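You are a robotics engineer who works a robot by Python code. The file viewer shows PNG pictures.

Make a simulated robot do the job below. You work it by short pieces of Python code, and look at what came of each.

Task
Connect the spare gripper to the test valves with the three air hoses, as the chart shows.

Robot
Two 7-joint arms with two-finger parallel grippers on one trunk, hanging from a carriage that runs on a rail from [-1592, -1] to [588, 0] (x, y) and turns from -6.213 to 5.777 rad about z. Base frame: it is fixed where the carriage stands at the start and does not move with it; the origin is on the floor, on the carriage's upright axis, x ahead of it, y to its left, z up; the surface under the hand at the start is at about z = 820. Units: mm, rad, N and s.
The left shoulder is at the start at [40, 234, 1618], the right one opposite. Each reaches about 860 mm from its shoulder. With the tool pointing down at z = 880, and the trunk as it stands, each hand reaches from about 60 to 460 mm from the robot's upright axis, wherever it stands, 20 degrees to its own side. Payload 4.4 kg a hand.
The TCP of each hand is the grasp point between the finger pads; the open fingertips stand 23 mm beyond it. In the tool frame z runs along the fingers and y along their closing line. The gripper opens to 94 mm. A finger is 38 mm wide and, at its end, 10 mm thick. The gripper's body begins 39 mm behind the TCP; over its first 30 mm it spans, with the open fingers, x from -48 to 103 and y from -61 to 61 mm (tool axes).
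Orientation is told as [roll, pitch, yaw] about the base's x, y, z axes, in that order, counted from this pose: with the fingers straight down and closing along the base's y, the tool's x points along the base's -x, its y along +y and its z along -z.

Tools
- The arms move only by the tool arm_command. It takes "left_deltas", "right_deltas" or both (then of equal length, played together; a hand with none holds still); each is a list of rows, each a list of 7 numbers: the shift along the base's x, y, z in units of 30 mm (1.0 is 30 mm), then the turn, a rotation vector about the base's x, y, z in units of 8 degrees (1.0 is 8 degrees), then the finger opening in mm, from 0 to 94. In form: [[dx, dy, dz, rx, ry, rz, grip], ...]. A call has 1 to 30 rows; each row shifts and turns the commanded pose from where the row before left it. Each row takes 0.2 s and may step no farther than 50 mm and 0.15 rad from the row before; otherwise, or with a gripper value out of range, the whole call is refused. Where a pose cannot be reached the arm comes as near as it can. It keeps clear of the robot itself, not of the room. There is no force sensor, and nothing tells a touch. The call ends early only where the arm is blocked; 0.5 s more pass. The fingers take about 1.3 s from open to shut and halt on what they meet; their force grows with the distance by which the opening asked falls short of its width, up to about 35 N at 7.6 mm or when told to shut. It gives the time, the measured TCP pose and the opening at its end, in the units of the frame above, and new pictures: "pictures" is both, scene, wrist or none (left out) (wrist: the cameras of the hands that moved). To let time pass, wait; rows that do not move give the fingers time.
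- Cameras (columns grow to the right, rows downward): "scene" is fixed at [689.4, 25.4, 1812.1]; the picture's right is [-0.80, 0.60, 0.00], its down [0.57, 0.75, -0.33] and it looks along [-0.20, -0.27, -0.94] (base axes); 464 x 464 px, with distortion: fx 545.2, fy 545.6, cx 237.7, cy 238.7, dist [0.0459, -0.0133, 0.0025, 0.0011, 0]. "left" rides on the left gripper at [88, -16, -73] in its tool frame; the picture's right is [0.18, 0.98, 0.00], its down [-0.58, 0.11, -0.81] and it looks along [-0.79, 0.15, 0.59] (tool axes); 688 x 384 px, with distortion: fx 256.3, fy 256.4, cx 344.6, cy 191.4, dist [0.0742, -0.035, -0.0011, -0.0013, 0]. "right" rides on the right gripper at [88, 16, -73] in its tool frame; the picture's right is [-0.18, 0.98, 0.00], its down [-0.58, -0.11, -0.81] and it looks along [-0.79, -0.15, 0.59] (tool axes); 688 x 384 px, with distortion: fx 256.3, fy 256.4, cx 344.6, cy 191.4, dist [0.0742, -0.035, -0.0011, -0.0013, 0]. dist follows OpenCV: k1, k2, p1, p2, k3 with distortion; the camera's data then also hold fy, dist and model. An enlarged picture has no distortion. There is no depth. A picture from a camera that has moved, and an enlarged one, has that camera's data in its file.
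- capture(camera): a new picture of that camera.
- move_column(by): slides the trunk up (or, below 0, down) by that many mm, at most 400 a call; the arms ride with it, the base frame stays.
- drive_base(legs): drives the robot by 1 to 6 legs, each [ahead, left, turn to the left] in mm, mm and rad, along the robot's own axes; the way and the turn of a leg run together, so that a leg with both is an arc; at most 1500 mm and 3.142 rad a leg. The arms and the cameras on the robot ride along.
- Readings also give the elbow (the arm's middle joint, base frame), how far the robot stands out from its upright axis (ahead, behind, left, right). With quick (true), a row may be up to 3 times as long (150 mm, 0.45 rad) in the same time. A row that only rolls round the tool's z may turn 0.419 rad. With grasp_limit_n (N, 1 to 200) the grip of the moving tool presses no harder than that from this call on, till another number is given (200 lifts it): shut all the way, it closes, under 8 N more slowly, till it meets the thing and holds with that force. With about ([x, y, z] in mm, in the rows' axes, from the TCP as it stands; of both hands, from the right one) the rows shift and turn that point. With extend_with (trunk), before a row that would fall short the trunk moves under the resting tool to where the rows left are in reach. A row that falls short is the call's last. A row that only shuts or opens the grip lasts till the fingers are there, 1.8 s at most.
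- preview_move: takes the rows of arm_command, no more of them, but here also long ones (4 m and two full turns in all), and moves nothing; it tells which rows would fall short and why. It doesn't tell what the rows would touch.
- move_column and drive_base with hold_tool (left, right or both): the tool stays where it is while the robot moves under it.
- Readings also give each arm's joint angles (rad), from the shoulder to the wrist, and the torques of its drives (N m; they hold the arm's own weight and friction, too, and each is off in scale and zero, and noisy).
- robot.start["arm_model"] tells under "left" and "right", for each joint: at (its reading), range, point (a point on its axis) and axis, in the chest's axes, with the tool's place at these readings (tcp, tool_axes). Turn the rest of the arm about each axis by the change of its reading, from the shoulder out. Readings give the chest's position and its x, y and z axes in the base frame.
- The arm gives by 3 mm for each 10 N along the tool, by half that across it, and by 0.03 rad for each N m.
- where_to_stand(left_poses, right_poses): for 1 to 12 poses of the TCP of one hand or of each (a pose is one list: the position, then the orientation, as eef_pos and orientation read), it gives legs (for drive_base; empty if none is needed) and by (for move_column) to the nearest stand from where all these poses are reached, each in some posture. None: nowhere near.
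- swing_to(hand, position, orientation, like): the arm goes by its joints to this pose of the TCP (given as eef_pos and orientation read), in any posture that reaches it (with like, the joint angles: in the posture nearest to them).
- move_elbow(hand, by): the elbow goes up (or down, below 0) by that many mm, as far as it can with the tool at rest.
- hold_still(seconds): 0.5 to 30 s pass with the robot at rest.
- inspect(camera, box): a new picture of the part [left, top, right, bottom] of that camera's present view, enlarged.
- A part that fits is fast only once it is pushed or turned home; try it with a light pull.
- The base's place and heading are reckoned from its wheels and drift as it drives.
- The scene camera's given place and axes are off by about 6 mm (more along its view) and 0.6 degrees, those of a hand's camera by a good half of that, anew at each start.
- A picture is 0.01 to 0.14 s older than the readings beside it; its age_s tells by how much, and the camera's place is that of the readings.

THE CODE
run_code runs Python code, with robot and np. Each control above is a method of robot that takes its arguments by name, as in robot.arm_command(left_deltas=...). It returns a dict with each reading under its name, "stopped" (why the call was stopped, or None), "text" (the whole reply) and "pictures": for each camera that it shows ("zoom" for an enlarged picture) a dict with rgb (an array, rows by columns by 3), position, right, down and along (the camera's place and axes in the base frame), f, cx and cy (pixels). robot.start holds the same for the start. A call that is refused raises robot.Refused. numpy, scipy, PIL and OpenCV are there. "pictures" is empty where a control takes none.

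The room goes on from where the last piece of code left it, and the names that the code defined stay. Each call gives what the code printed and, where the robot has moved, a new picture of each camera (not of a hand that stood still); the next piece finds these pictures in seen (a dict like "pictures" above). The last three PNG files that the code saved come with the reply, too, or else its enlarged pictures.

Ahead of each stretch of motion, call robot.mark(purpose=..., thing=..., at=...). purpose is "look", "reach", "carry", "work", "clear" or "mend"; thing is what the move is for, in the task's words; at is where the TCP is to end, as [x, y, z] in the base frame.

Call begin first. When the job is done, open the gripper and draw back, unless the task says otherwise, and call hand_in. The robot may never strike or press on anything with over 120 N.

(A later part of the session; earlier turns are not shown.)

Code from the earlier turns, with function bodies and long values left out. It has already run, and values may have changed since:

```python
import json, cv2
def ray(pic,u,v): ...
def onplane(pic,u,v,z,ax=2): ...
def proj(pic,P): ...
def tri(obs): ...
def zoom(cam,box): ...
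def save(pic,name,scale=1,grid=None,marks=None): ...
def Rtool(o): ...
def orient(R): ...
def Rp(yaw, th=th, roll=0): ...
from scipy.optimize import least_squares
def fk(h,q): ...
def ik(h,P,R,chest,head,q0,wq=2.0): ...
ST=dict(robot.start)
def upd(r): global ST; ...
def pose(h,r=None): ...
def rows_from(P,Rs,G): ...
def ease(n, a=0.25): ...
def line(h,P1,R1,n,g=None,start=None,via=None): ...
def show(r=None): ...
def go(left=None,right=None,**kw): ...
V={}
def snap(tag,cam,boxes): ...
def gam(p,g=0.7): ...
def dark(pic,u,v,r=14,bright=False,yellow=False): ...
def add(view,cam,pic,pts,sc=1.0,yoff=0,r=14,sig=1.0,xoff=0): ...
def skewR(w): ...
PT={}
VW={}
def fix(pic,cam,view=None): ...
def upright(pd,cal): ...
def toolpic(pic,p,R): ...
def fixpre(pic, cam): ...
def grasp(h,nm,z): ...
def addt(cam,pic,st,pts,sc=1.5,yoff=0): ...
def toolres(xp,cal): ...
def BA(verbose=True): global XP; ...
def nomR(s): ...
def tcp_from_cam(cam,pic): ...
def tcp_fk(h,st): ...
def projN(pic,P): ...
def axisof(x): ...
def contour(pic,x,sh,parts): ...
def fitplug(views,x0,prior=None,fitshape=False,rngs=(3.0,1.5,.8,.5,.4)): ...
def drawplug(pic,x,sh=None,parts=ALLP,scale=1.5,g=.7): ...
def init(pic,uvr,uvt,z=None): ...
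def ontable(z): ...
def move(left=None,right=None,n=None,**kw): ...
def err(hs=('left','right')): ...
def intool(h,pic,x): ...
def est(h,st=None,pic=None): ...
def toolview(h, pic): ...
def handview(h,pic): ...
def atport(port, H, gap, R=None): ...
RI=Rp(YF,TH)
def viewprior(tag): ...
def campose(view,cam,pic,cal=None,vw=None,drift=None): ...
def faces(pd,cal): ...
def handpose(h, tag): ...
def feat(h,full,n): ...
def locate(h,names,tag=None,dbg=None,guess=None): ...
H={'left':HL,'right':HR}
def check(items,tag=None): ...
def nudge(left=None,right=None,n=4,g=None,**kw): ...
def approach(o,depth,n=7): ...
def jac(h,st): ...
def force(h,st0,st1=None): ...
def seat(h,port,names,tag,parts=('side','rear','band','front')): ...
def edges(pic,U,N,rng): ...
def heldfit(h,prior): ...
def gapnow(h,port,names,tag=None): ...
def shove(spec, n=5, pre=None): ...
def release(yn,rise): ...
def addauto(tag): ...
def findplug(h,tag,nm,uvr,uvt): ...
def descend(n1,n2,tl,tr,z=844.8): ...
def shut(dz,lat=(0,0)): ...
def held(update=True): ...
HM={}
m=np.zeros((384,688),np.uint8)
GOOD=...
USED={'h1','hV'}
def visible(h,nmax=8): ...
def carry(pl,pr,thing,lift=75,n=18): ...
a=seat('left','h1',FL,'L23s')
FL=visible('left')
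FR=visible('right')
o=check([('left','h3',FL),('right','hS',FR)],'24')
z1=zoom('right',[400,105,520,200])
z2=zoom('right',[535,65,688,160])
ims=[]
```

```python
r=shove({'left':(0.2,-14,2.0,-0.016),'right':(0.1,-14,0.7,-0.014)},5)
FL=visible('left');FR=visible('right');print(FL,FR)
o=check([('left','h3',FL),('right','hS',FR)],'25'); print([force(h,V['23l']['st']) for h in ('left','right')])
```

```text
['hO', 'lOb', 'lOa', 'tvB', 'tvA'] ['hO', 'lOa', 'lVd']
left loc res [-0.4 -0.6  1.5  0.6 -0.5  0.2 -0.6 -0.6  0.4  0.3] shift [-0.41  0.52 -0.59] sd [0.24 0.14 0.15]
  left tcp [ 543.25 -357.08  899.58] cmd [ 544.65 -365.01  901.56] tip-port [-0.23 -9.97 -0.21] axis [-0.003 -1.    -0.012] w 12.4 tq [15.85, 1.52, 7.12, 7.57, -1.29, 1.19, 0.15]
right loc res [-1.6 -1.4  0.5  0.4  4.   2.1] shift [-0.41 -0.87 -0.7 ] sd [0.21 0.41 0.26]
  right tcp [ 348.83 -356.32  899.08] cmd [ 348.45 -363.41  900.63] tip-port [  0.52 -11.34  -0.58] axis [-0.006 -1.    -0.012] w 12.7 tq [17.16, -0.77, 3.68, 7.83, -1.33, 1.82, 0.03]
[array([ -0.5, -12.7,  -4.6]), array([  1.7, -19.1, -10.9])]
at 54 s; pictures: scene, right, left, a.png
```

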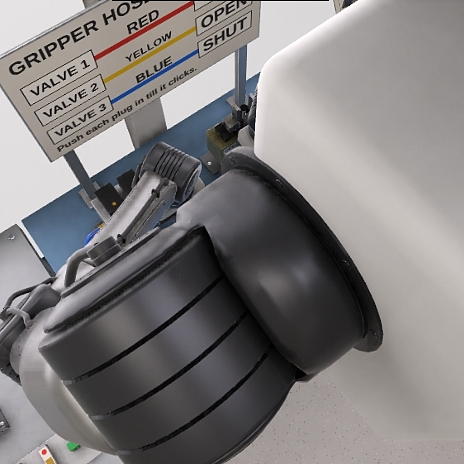

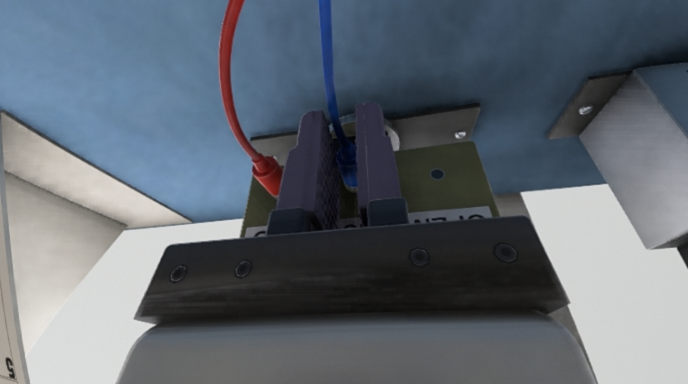

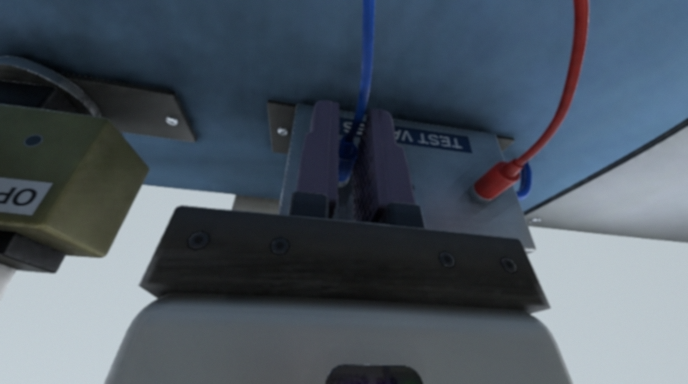

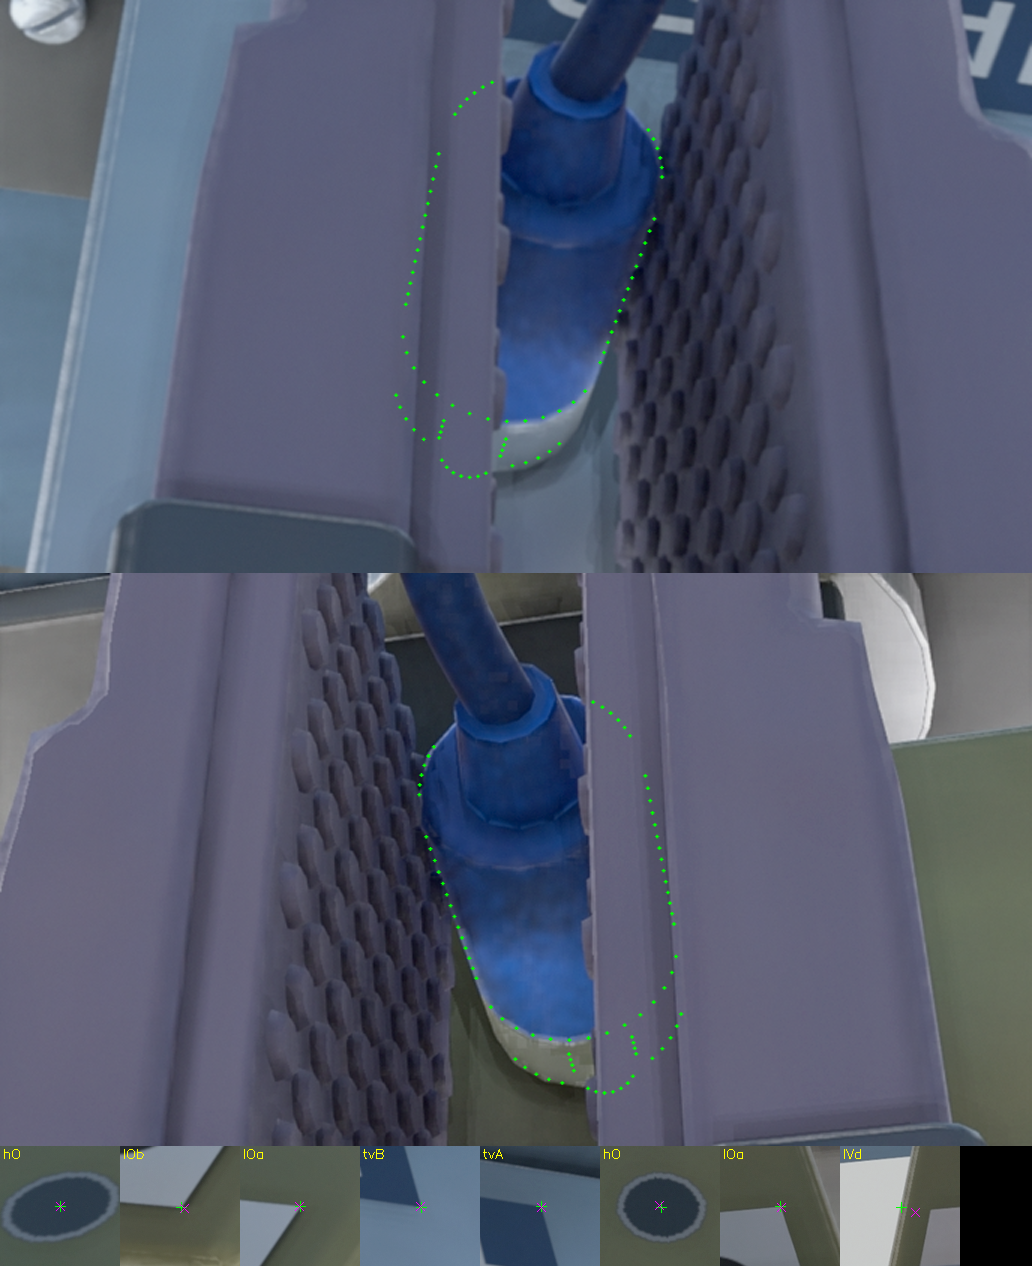

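```python
FR=['hO','lOa']
r=shove({'left':(0,-15,3.4,-0.020),'right':(0,-14,3.6,-0.020)},4)
a=gapnow('left','h3',FL,'26l'); b=gapnow('right','hS',FR,'26r'); print([force(h,V['23l']['st']) for h in ('left','right')]); save(np.vstack([a,b]),'a.png')
```

```text
left loc res [-0.3 -0.7  1.3  0.6 -0.6  0.3 -0.6 -0.3  0.2  0.5] shift [-0.59 -0.51  0.18] sd [0.24 0.14 0.15]
   left tcp [ 542.96 -357.59  899.76] cmd [ 544.6 -380.   905. ] GAP [-0.09  0.83  0.  ] held [ 31.13    0.158 -18.467   0.006   0.006] e 0.56 pitch -0.009 w 12.5 tq [27.75, 1.41, 13.5, 7.21, -3.92, 2.79, 0.14]
right loc res [ 0.  -0.1 -0.1  0.4] shift [-0.47 -0.38  0.55] sd [0.21 0.47 0.3 ]
   right tcp [ 348.42 -355.34  899.6 ] cmd [ 348.4 -377.4  904.2] GAP [-0.06  0.55  0.  ] held [ 33.564  -0.198 -18.343  -0.006   0.002] e 0.5 pitch -0.004 w 12.7 tq [26.64, -0.88, 7.46, 12.03, -2.76, 3.69, 0.0]
[array([ -2. , -32. ,  -4.5]), array([  1.5, -31.5,  -4. ])]
at 55 s; pictures: scene, a.png
```

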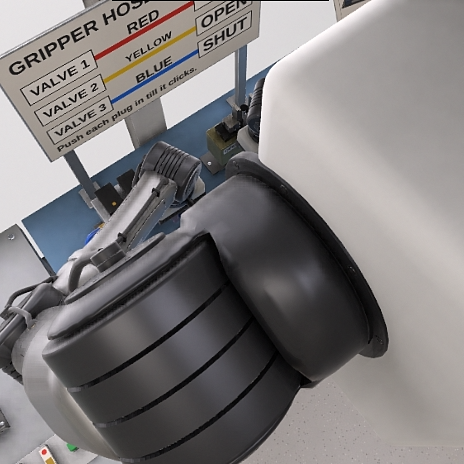

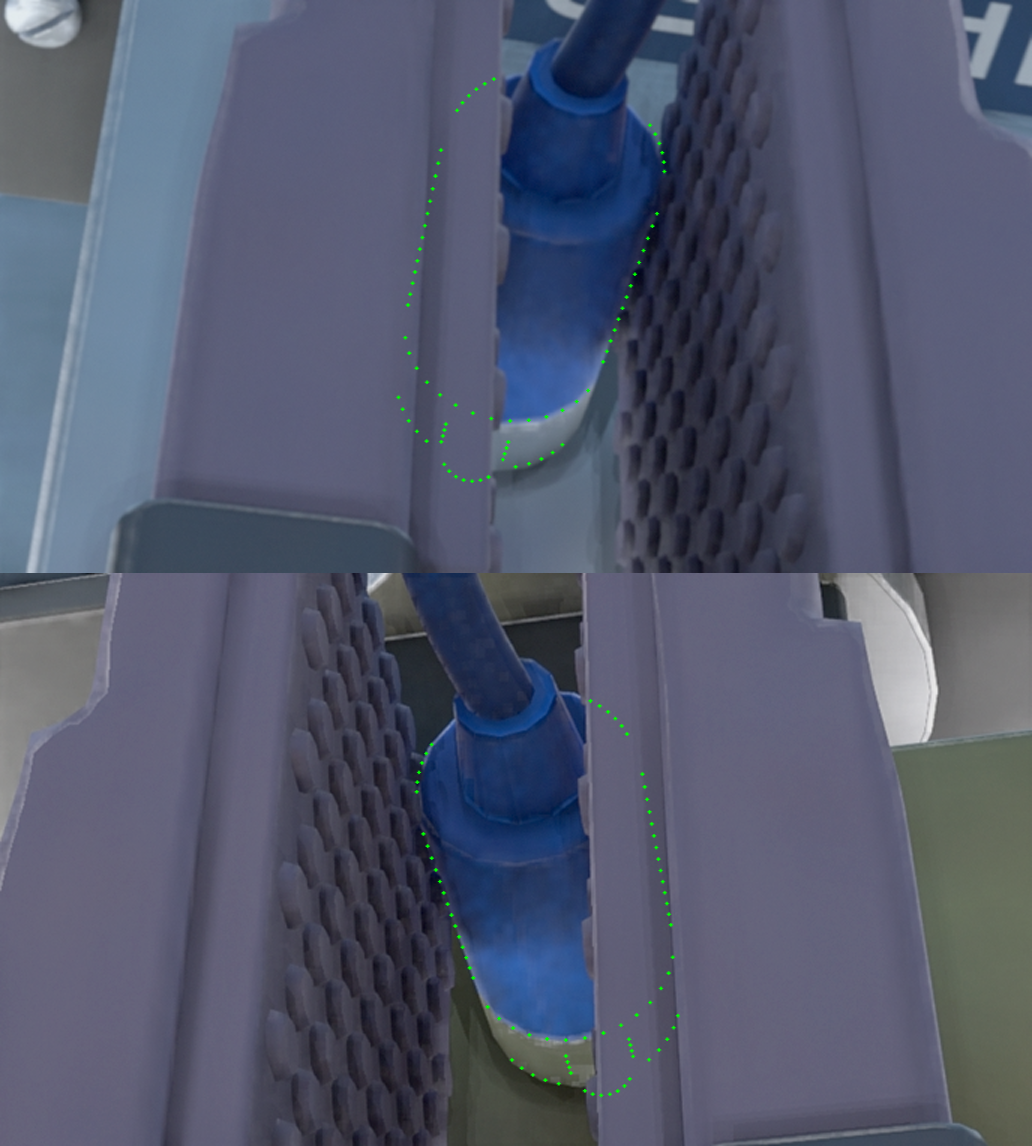

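```python
robot.mark(purpose='work',thing='light pull on the blue air hose plugs',at=[543,-351,899])
r=shove({'left':(-0.2,29.7,-6.9,0.043),'right':(0,28.7,-6.2,0.041)},7)
a=gapnow('left','h3',FL,'27l'); b=gapnow('right','hS',FR,'27r'); print([force(h,V['23l']['st']) for h in ('left','right')]); save(np.vstack([a,b]),'a.png')
```

```text
left loc res [ 0.  -0.5  0.8  0.1 -0.9  0.  -0.5 -0.1  0.2  0.9] shift [-0.5  -0.28 -0.84] sd [0.24 0.14 0.15]
   left tcp [ 543.3  -357.28  899.29] cmd [ 544.4 -350.3  898.1] GAP [0.04 1.35 0.  ] held [ 30.707   0.098 -18.354   0.006  -0.002] e 0.54 pitch 0.003 w 12.4 tq [4.62, 1.58, 1.05, 8.95, 1.3, -0.43, 0.22]
right loc res [-0.  -0.2 -0.1  0.3] shift [-0.65 -0.08 -0.06] sd [0.21 0.47 0.3 ]
   right tcp [ 348.39 -355.21  899.6 ] cmd [ 348.4 -348.7  898. ] GAP [-0.07  1.15 -0.  ] held [ 33.079  -0.193 -18.374  -0.011  -0.012] e 0.58 pitch -0.003 w 12.7 tq [5.72, -0.29, 0.15, 7.71, 0.34, -0.74, 0.1]
[array([ 1.6,  7.5, -0.4]), array([-1.6,  3.2, -0.9])]
at 57 s; pictures: scene, a.png
```

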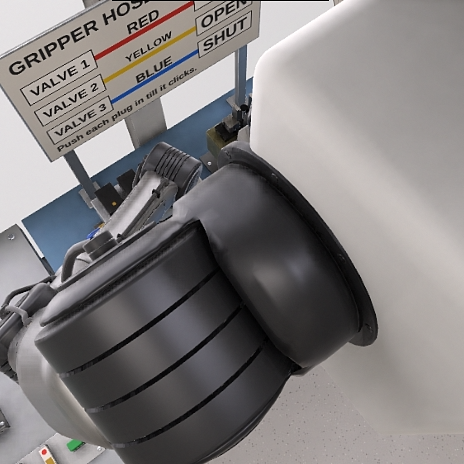

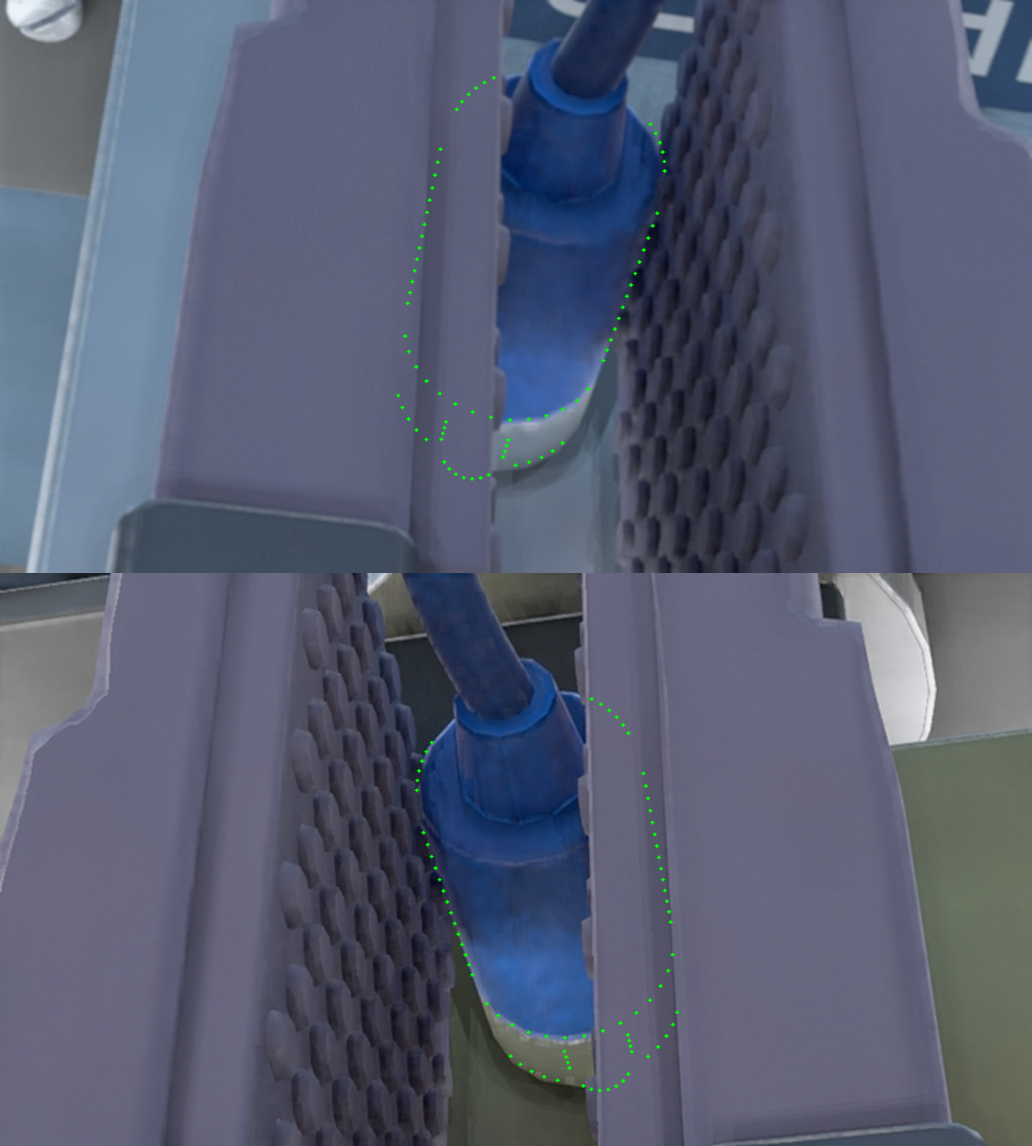

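```python
robot.mark(purpose='clear',thing='let go of the blue air hose plugs',at=[546,-330,970])
r=release({'left':np.array([544.4,-357.5,899.4]),'right':np.array([348.4,-356.0,899.3])},{'left':[546,-330,970],'right':[347,-330,970]}); err()
USED|={'h3','hS'}
FL=visible('left');FR=visible('right');print(FL,FR)
a=seat('left','h3',FL,'L28'); b=seat('right','hS',FR,'R28'); save(np.vstack([a,b]),'a.png')
```

```text
left cam [ 545.4 -331.7  970.7] err cam [-0.6 -1.7  0.7] read [ 0.9 -1.7  0.6] fk [-1.7 -1.3  0.8] rot [ 0.09  0.18 -0.18] w 28.4 tq [9.24, 2.04, 4.12, 9.57, 0.14, 0.28, 0.15]
right cam [ 347.  -331.4  970.2] err cam [-0.  -1.4  0.2] read [ 0.5 -0.9  0.6] fk [-1.1 -1.3 -0.1] rot [0.08 0.09 0.14] w 27.6 tq [8.18, -1.45, 0.76, 8.67, 0.02, 0.15, 0.01]
['hO', 'l1d', 'l1c', 'l1a', 'lOb', 'l1b', 'lOa', 'tvC'] ['hO', 'lOb', 'lOa', 'lVd', 'l3a', 'tvC', 'tvD']
left loc res [-0.4 -1.   0.1  1.9  0.5 -0.3  0.1  1.8  1.2 -0.  -0.8 -1.8  0.  -0.6 -0.5  2.6] shift [-0.06  0.41 -0.42] sd [0.25 0.17 0.19]
h3 collar-port [-0.1   0.66  0.03] [-90.2   0.2] 0.46
right loc res [ 0.3 -0.4  0.8 -0.2  0.5 -0.3 -3.   1.6 -0.5 -0.6 -0.8  0.2  0.6  0.4] shift [ 0.13  0.26 -0.39] sd [0.2  0.25 0.23]
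hS collar-port [-0.1   0.49  0.03] [-89.9   0.3] 0.4
at 59 s; pictures: scene, right, left, a.png
```

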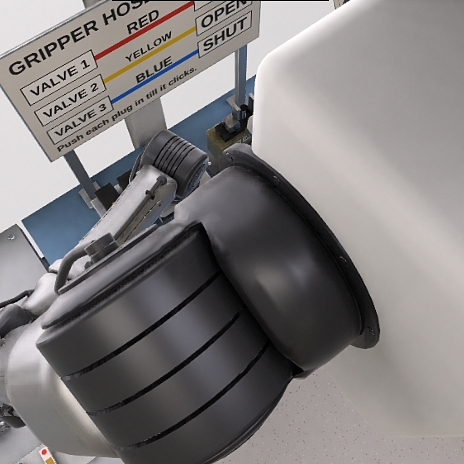

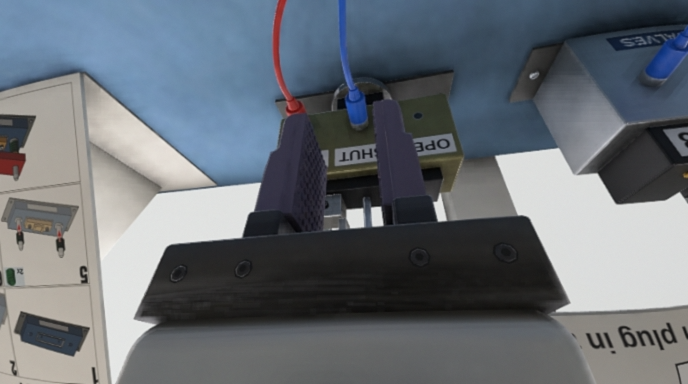

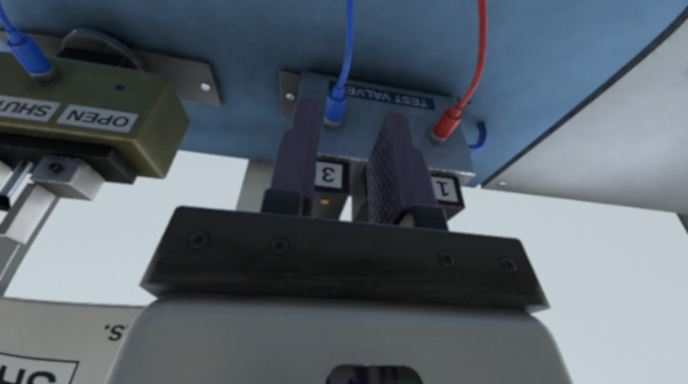

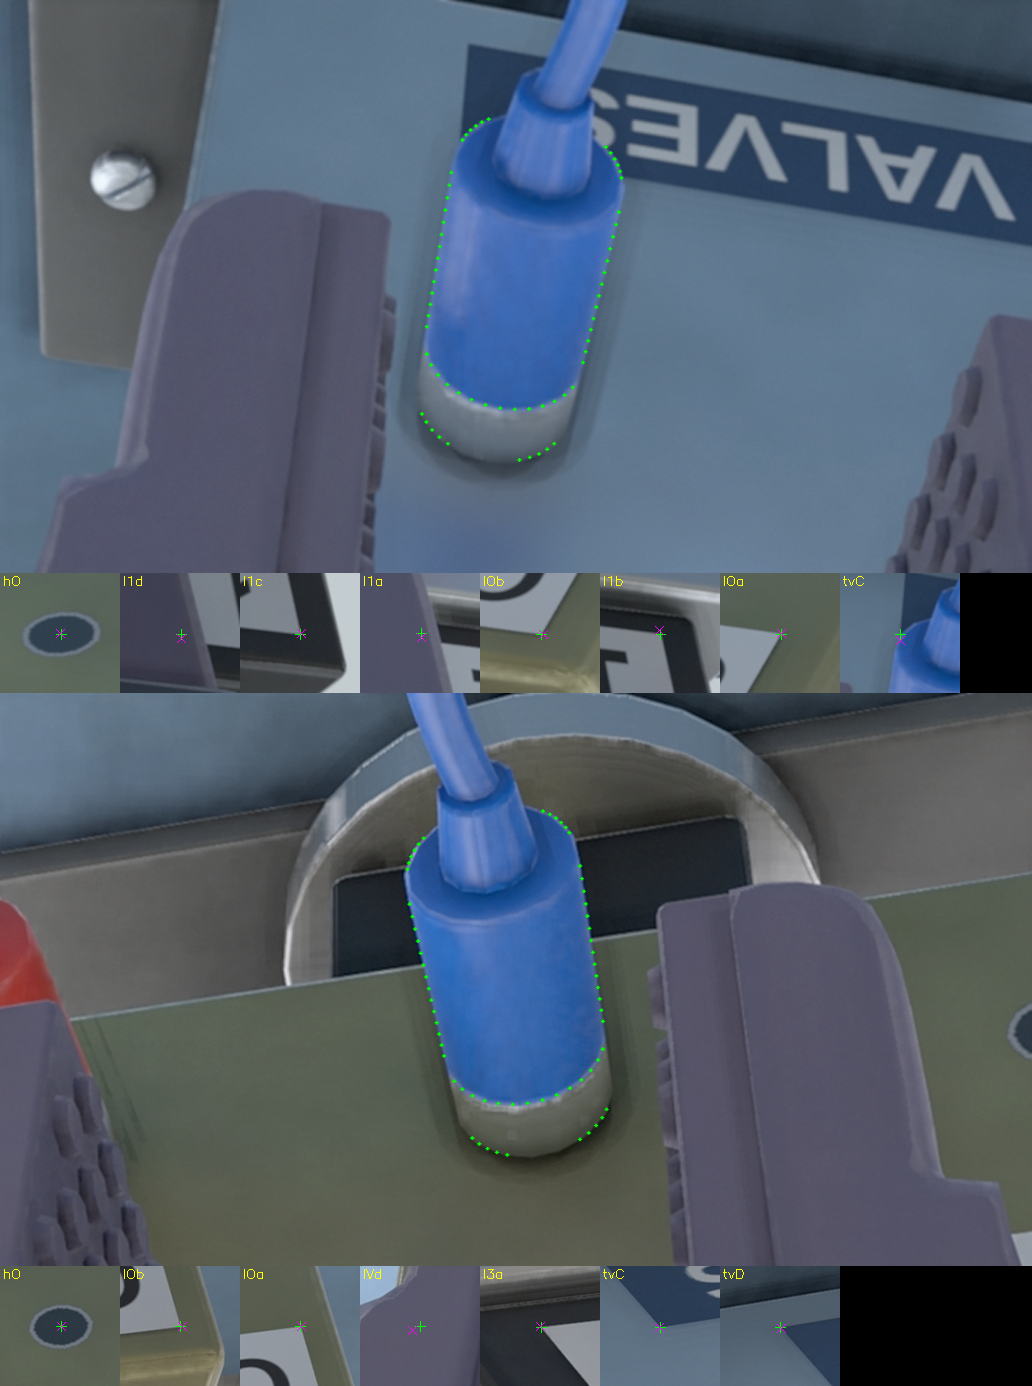

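```python
PgL,RgL=grasp('left','yellow1',897); PgR,RgR=grasp('right','yellow2',897); PgR=PgR+[2,-1.5,0]; print(PgL,PgR)
tl=dict(P=PgL,R=RgL,g=30,via=[PgL+[-35,-35,70]]); tr=dict(P=PgR,R=RgR,g=30,via=[PgR+[20,-45,70]])
t=robot.preview_move(left_deltas=line('left',PgL,RgL,15,via=tl['via']),right_deltas=line('right',PgR,RgR,15,via=tr['via']))['text']; print(t); assert 'every row' in t
robot.mark(purpose='reach',thing='yellow air hose, both plugs',at=[float(PgL[0]),float(PgL[1]),844.5])
r=move(tl,tr,15); show()
zl=snap('L30','left',[[280,60,400,128]]); zr=snap('R30','right',[[288,60,408,128]])
save(np.vstack([gam(zl[0]),gam(zr[0])]),'a.png',1.5)
```

```text
[ 710.886 -157.045  897.   ] [ 241.796 -103.327  897.   ]
every row is in reach
left cam [ 711.6 -154.8  898.5] err cam [0.7 2.2 1.5] read [1.5 2.8 1.2] fk [0.5 1.  1.6] rot [0.03 0.24 0.14] w 29.4 tq [-0.04, 8.47, 1.38, 9.24, 0.07, 0.26, 0.15]
right cam [ 240.2 -101.5  897.3] err cam [-1.6  1.9  0.3] read [-0.7  2.1  0. ] fk [-2.2  0.9  0.7] rot [ 0.12 -0.1  -0.18] w 29.7 tq [-5.31, -0.91, -1.52, 7.91, -0.08, 0.03, 0.01]
left [712.4, -154.2, 898.2] [0.0, -0.099, -0.136] w 29.4 q [-0.223, 0.731, -0.909, 1.847, 0.178, -1.204, 2.416] el [922.0, 18.2, 1226.7] tq [-0.04, 8.47, 1.38, 9.24, 0.07, 0.26, 0.15]
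right [241.1, -101.2, 897.0] [-0.003, -0.103, 3.001] w 29.7 q [-0.717, 0.04, -0.133, 1.881, -0.168, -1.199, 1.923] el [206.5, 179.4, 1216.2] tq [-5.31, -0.91, -1.52, 7.91, -0.08, 0.03, 0.01]
t 62.8 [457.1, 4.1, -1.548] [454.2, -0.1, 1518.3] [265.0, 254.0, 549.0, 299.0]
at 63 s; pictures: scene, right, left, a.png
```

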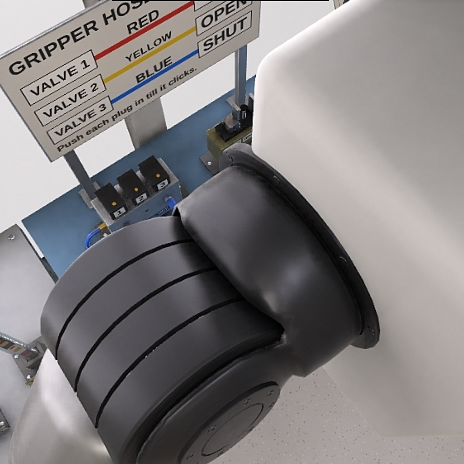

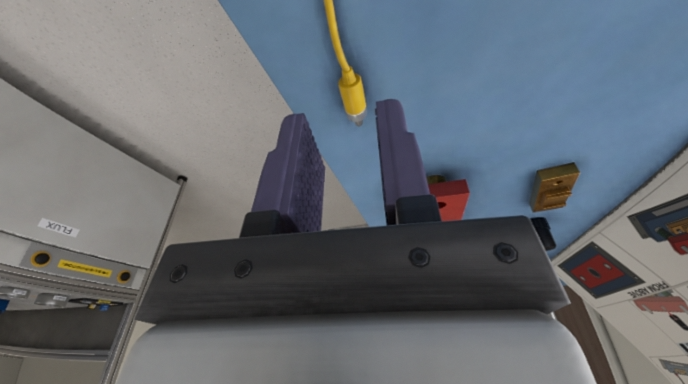

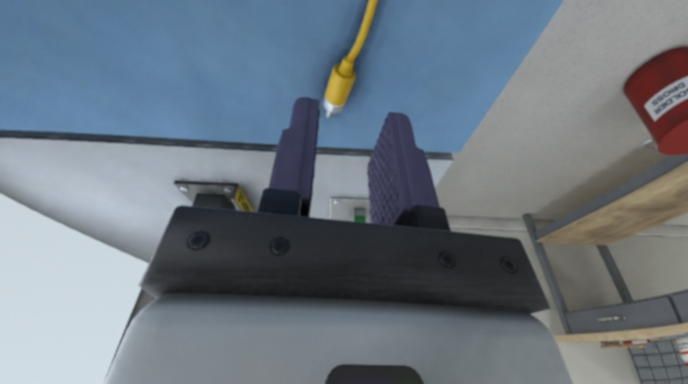

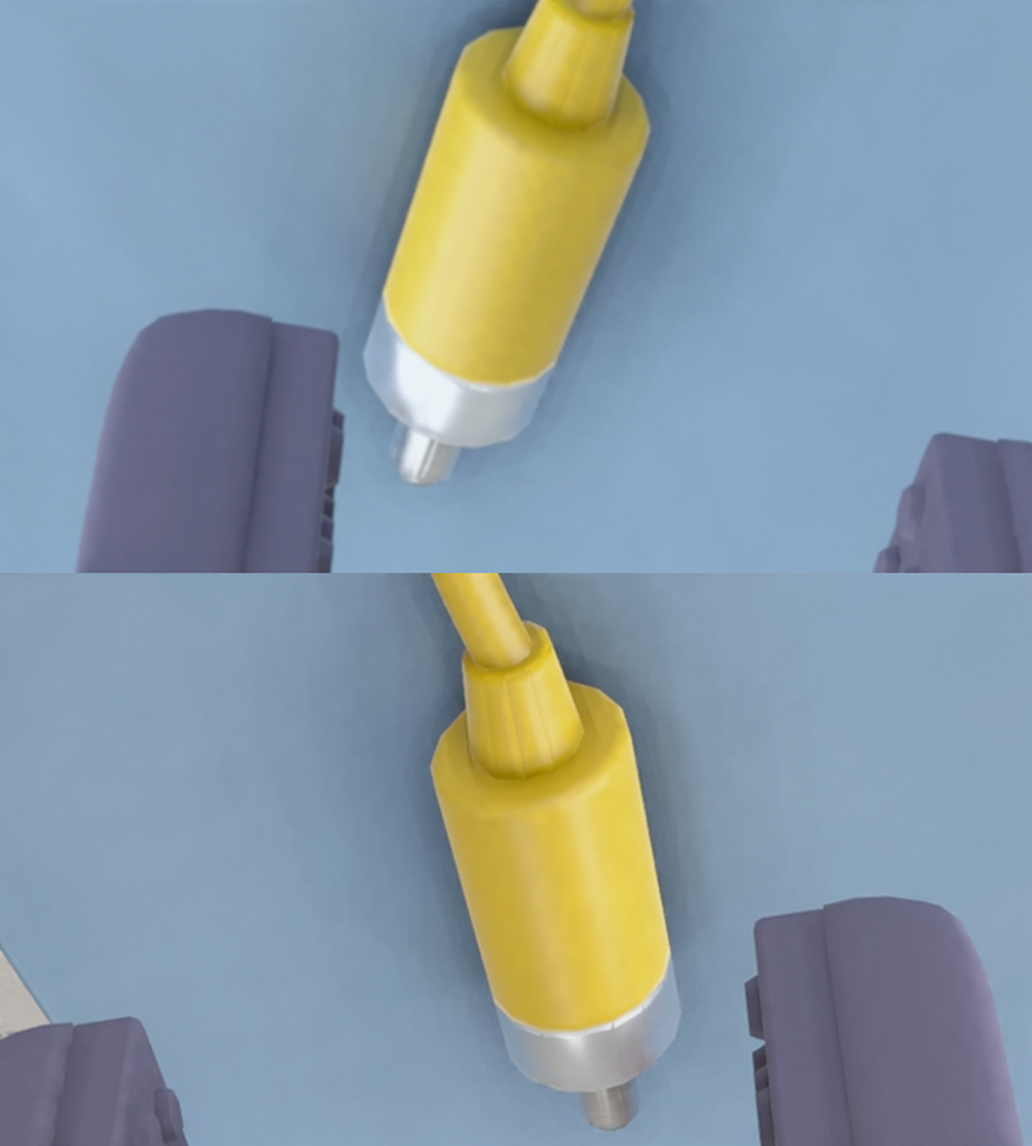

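```python
a=findplug('left','L30','yellow1',(556,97),(420,482)); b=findplug('right','R30','yellow2',(530,748-573),(614,1127-573))
save(np.vstack([a,b]),'b.png')
descend('yellow1','yellow2','L31','R31',844.4)
```

```text
len 36.8690389032198
yellow1 [ 736.3 -163.9  826.6] [-15.1  -1.5] 0.61
len 36.81188102065173
yellow2 [209.1 -99.1 826.2] [173.4  -1.3] 0.45
[ 705.425 -155.511  844.4  ] [ 241.871 -102.948  844.4  ]
left cam [ 705.3 -156.2  845. ] err cam [-0.1 -0.7  0.6] read [ 0.9 -0.2  1.4] fk [-0.9 -0.9  0.6] rot [0.03 0.12 0.1 ] w 24.4 tq [-0.81, 7.06, 0.45, 7.42, 0.17, 0.46, 0.12]
right cam [ 242.8 -103.7  845.3] err cam [ 0.9 -0.8  0.9] read [1.8 0.3 1. ] fk [ 0.  -1.1  0.7] rot [ 0.06 -0.04 -0.3 ] w 24.5 tq [-5.12, -1.17, -1.52, 6.8, 0.17, 0.28, 0.01]
left in hand [ 31.92   0.71 -18.17] [-0.6 -0.5] 0.52 expected z -19.0
right in hand [ 34.25  -0.29 -18.29] [ 0.5 -0.1] 0.6 expected z -19.3
at 64 s; pictures: scene, right, left, b.png, a.png
```

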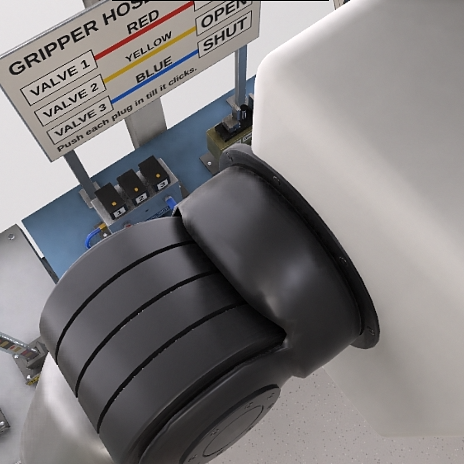

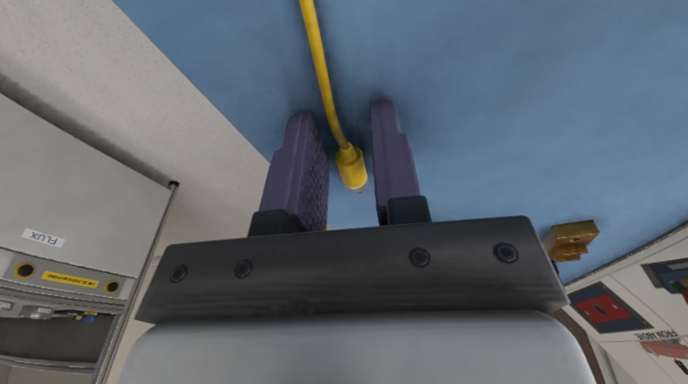

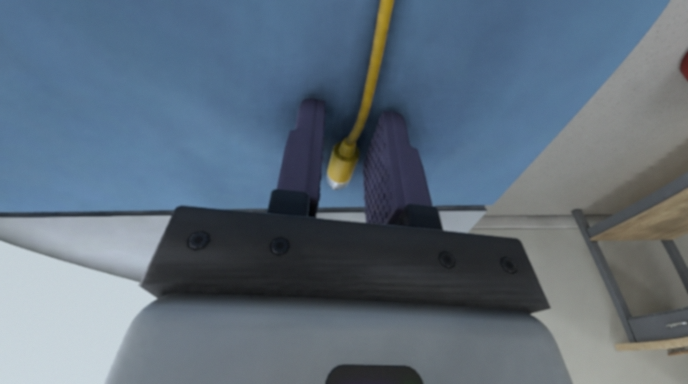

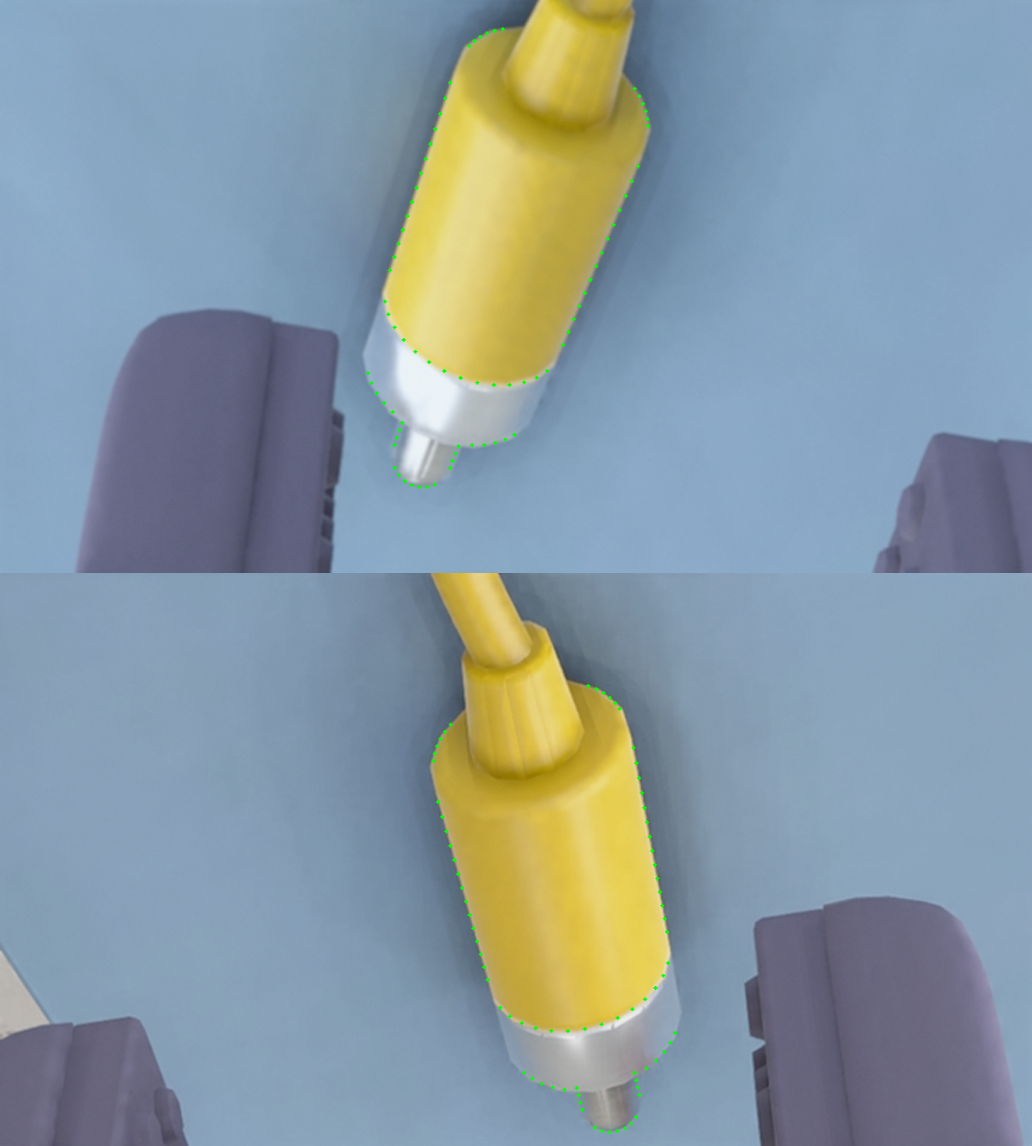

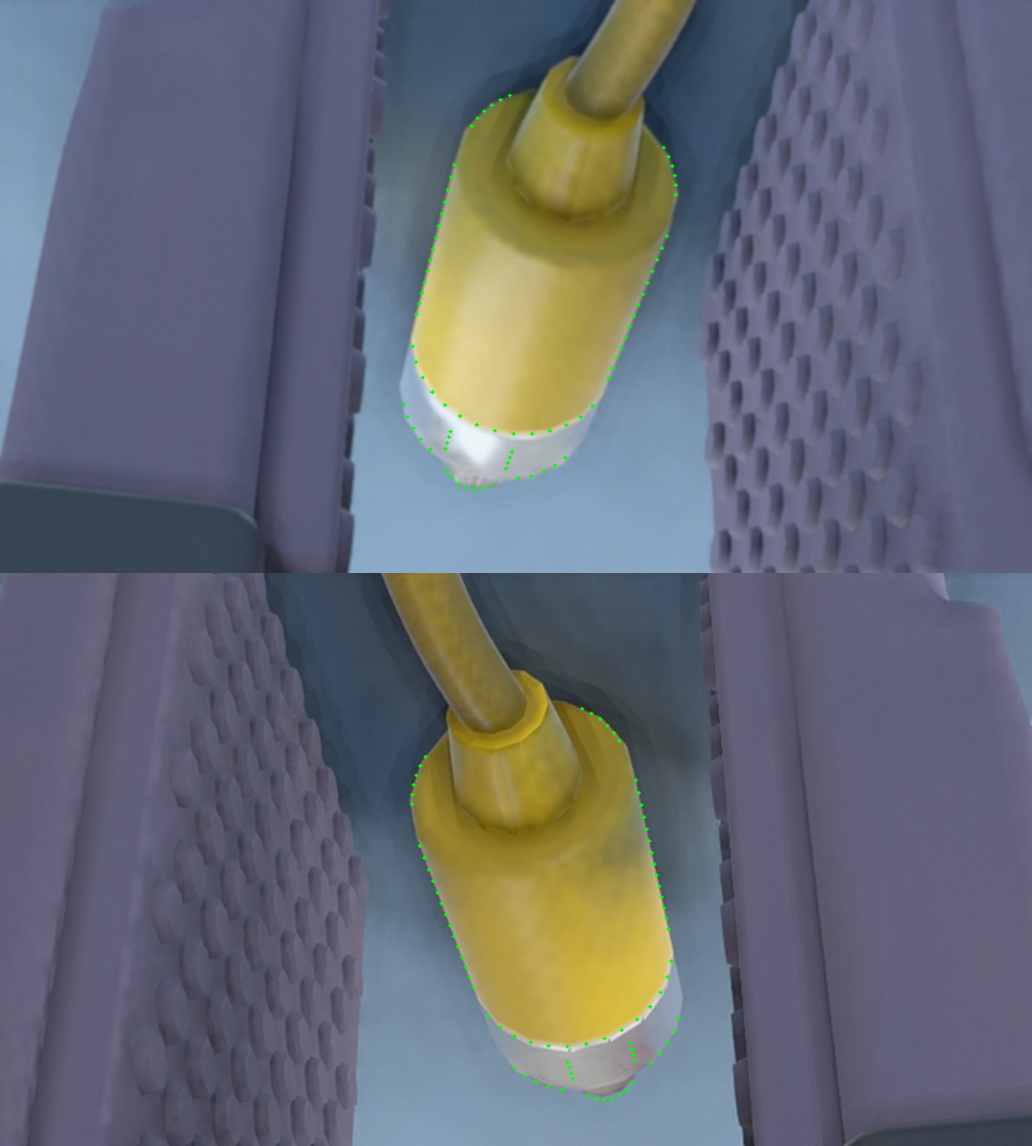

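```python
for h in H: H[h][1]=0; H[h][3]=0; H[h][4]=-.009
r=go([[0,0,0,0,0,0,0]],[[0,0,0,0,0,0,0]]); err(); held()
```

```text
left cam [ 705.1 -155.9  844.8] err cam [-0.4 -0.3  0.4] read [ 0.1  0.4 -0.1] fk [-0.7 -1.   0.9] rot [ 0.01 -0.09 -0.06] w 12.1 tq [0.28, 6.38, 1.43, 7.82, -0.02, 0.79, 0.22]
right cam [ 243.2 -104.9  845.4] err cam [ 1.3 -2.   1. ] read [ 2.6 -1.9  0.8] fk [ 0.4 -3.3  1. ] rot [ 0.01 -0.16 -0.39] w 12.5 tq [-5.58, -1.58, -0.98, 6.08, 0.14, -0.08, 0.03]
left held [ 31.95  -0.03 -18.25] [ 0.2 -0.6] 0.53 was [ 31.92   0.   -18.17]
right held [ 34.27   0.04 -18.26] [-0.1 -0.5] 0.36 was [ 34.25   0.   -18.29]
at 66 s; pictures: scene, right, left, a.png
```

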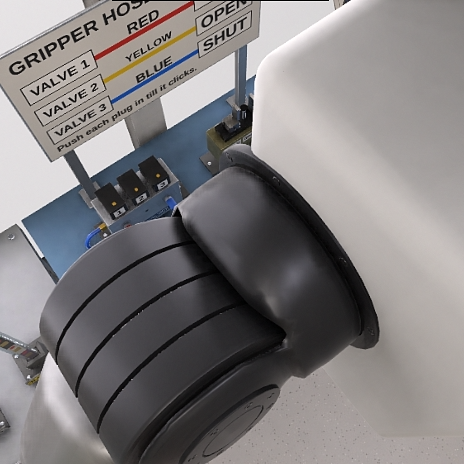

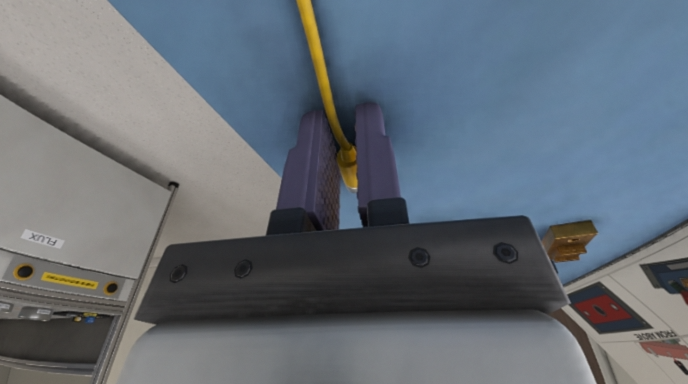

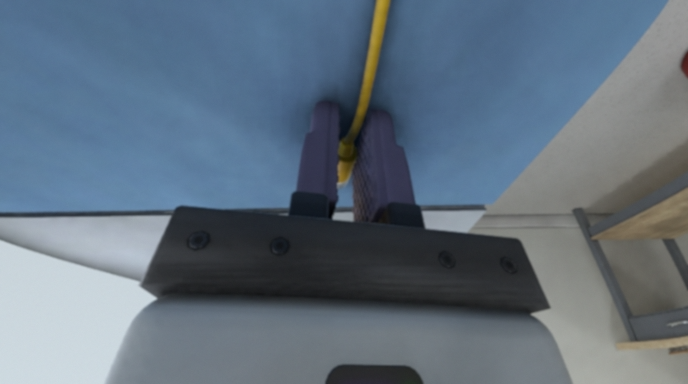

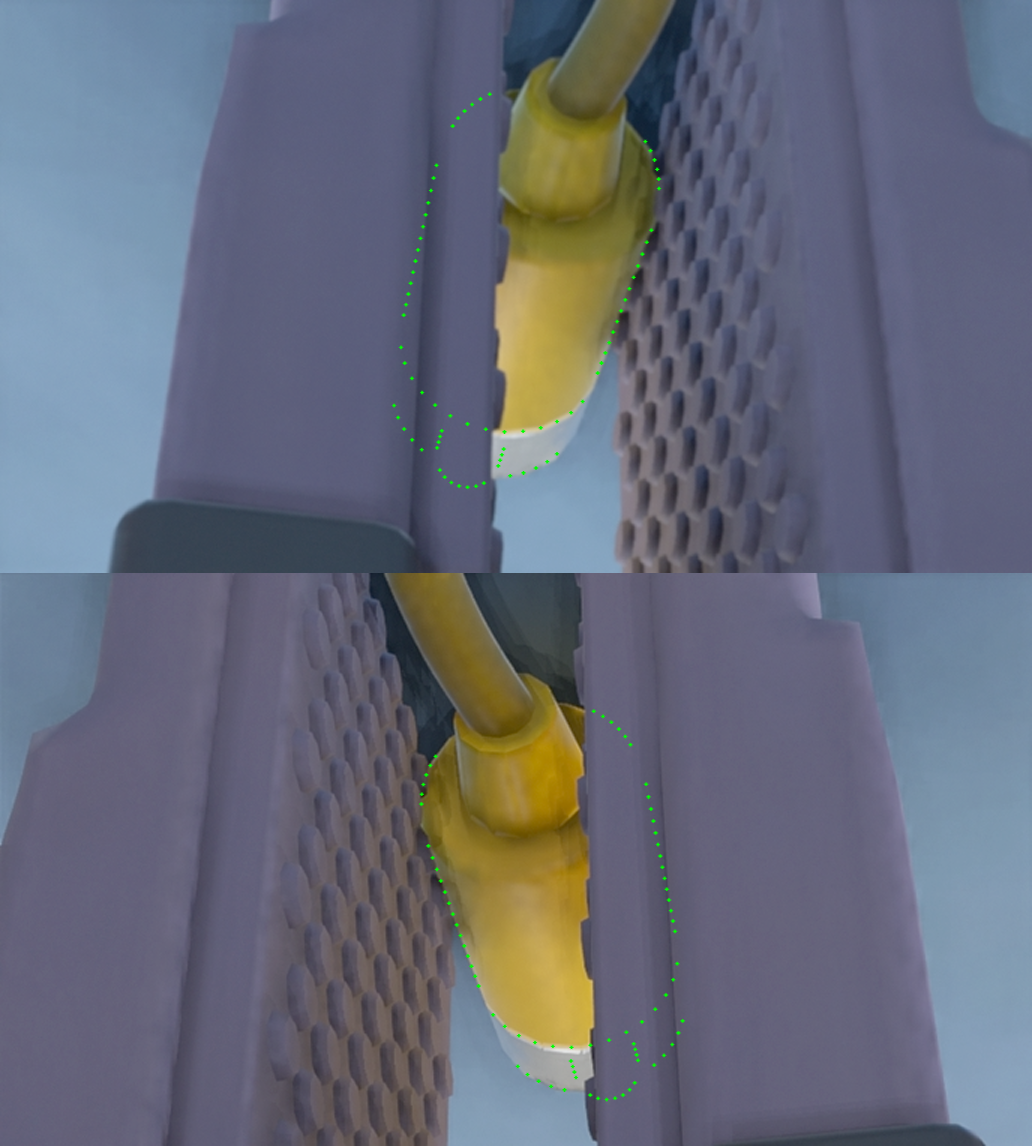

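```python
def screw(z,u,v,ppm):
    g=cv2.GaussianBlur(z['rgb'].astype(np.float32)[...,2],(0,0),0.8); r=int(7*ppm); u0,v0=int(u),int(v); x0,y0=max(0,u0-r),max(0,v0-r); w=g[y0:v0+r,x0:u0+r]
    yy,xx=np.mgrid[:w.shape[0],:w.shape[1]]; d=np.hypot(xx+x0-u,yy+y0-v)
    bg=np.median(w[(d>4.5*ppm)&(d<6*ppm)]); hi=np.percentile(w[d<3*ppm],70)
    m=((w>bg+0.3*(hi-bg))&(d<5.5*ppm)).astype(np.uint8); m=cv2.morphologyEx(m,cv2.MORPH_CLOSE,np.ones((7,7),np.uint8))
    n,lab=cv2.connectedComponents(m); l=np.bincount(lab[(d<3*ppm)&(lab>0)]).argmax()
    M=cv2.moments(cv2.convexHull(cv2.findNonZero((lab==l).astype(np.uint8)))); return M['m10']/M['m00']+x0,M['m01']/M['m00']+y0
_csp=cv2.cornerSubPix
def locate(h,names,tag=None,dbg=None):
    raw=robot.capture(camera=h)['pictures'][h]
    tag=tag or 'tmp'; V[tag]={'st':ST,'cam':h,'full':raw,'z':V.get(tag,{}).get('z',[])}; viewprior(tag); VW[tag]=np.zeros(6)
    full=fix(raw,h,tag); ob=[]; tiles=[]
    for n in names:
        z=feat(h,full,n)
        if z is None: continue
        fz=fix(z,h,tag); u,v=projN(fz,PT[n])[0]; ppm=z['f']/((PT[n]-fz['position'])@fz['along'])
        g=cv2.GaussianBlur(z['rgb'].astype(np.float32).mean(2),(0,0),1.0)
        try:
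            if n[0]=='h':
                r=int(2.5*ppm); gg=cv2.GaussianBlur(g,(0,0),1.5*ppm); u0,v0=int(u),int(v); w=gg[max(0,v0-r):v0+r,max(0,u0-r):u0+r]; j,i=np.unravel_index(w.argmin(),w.shape)
                uu,vv=dark(z,max(0,u0-r)+i,max(0,v0-r)+j,int(5.5*ppm)); s=0.7
            elif n[0]=='s': uu,vv=screw(z,u,v,ppm); s=1.8
            else:
                c=np.array([[[u,v]]],np.float32); k=int(2.2*ppm)
                for kk in (k,k//2+2): c=cv2.cornerSubPix(g,c,(kk,kk),(-1,-1),(3,40,.01))
                uu,vv=map(float,c[0,0]); s=1.5
                if np.hypot(uu-u,vv-v)<1e-3: continue
        except Exception as ex: print('skip',n,ex); continue
        ob.append((z,n,uu,vv,s))
    def fix2(z,x):
        VW[tag]=x; return fix(z,h,tag)
    def f(x):
        r=np.concatenate([(projN(fix2(z,x),PT[n])[0]-[u,v])/np.hypot(s,0.1*z['f']/170) for z,n,u,v,s in ob])
        return np.r_[r/np.sqrt(np.sqrt(1+r**2/4)),x/np.r_[[.7]*3,[.001]*3]]
    s=least_squares(f,np.zeros(6),x_scale=[1,1,1,.002,.002,.002]); VW[tag]=s.x
    sd=np.sqrt(np.diag(np.linalg.inv(s.jac.T@s.jac)))[:3]
    for z,n,u,v,_ in ob:
        im=cv2.copyMakeBorder(gam(z).astype(np.uint8),60,60,60,60,cv2.BORDER_CONSTANT); p=projN(fix(z,h,tag),PT[n])[0]
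        cv2.drawMarker(im,(int(round(u))+60,int(round(v))+60),(0,255,0),cv2.MARKER_CROSS,11,1); cv2.drawMarker(im,(int(round(p[0]))+60,int(round(p[1]))+60),(255,0,255),cv2.MARKER_TILTED_CROSS,9,1)
        u0,v0=int(np.clip(u,0,687)),int(np.clip(v,0,381)); t=im[v0:v0+120,u0:u0+120].copy(); cv2.putText(t,n,(2,12),0,.45,(255,255,0),1); tiles.append(t)
    if dbg is not None: dbg+=tiles
    V[tag]['ob']=ob
    print(h,'loc res',s.fun[:2*len(ob)].round(1),'shift',s.x[:3].round(2),'sd',sd.round(2))
    return handpose(h,tag)
GOOD+=['sg1','sg2','sv1','sv2']
carry('h2','hO','yellow air hose to valve 2 and OPEN',lift=85)
FL=visible('left');FR=visible('right');print(FL,FR)
o=check([('left','h2',FL),('right','hO',FR)],'33')
```

```text
every row is in reach
left cam [ 587.7 -332.2  897.4] err cam [-0.4 -0.7 -2. ] read [-0.1 -0.3 -1.5] fk [-0.2 -1.1 -1.5] rot [-0.14 -0.18  0.29] w 12.1 tq [8.85, 2.59, 4.08, 9.1, 0.12, 0.25, 0.26]
right cam [ 392.2 -327.6  898.4] err cam [-1.   1.4 -1.2] read [ 0.5  1.1 -1.2] fk [-1.   1.2 -1. ] rot [-0.29  0.03  0.19] w 12.4 tq [7.39, -3.69, 0.69, 9.16, -0.03, 0.11, 0.12]
left [588.0, -331.8, 897.9] [0.004, -0.107, -1.566] w 12.1 q [0.386, 0.492, -1.332, 1.538, 0.421, -1.157, 1.148] el [844.0, -167.3, 1203.4] tq [8.85, 2.59, 4.08, 9.1, 0.12, 0.25, 0.26]
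right [393.7, -327.9, 898.4] [0.0, -0.109, -1.569] w 12.4 q [0.024, 0.169, -0.754, 1.494, 0.065, -1.318, 0.77] el [182.8, -77.8, 1144.9] tq [7.39, -3.69, 0.69, 9.16, -0.03, 0.11, 0.12]
t 69.6 [457.1, 4.1, -1.548] [454.2, -0.2, 1518.4] [378.0, 94.0, 461.0, 354.0]
Traceback (most recent call last):
  File "code57", line 48, in <module>
    FL=visible('left');FR=visible('right');print(FL,FR)
  File "code47", line 14, in visible
    X=PT[n]-f['position']
      ~~^^^
KeyError: 'sg2'
at 70 s; pictures: scene, right, left
```

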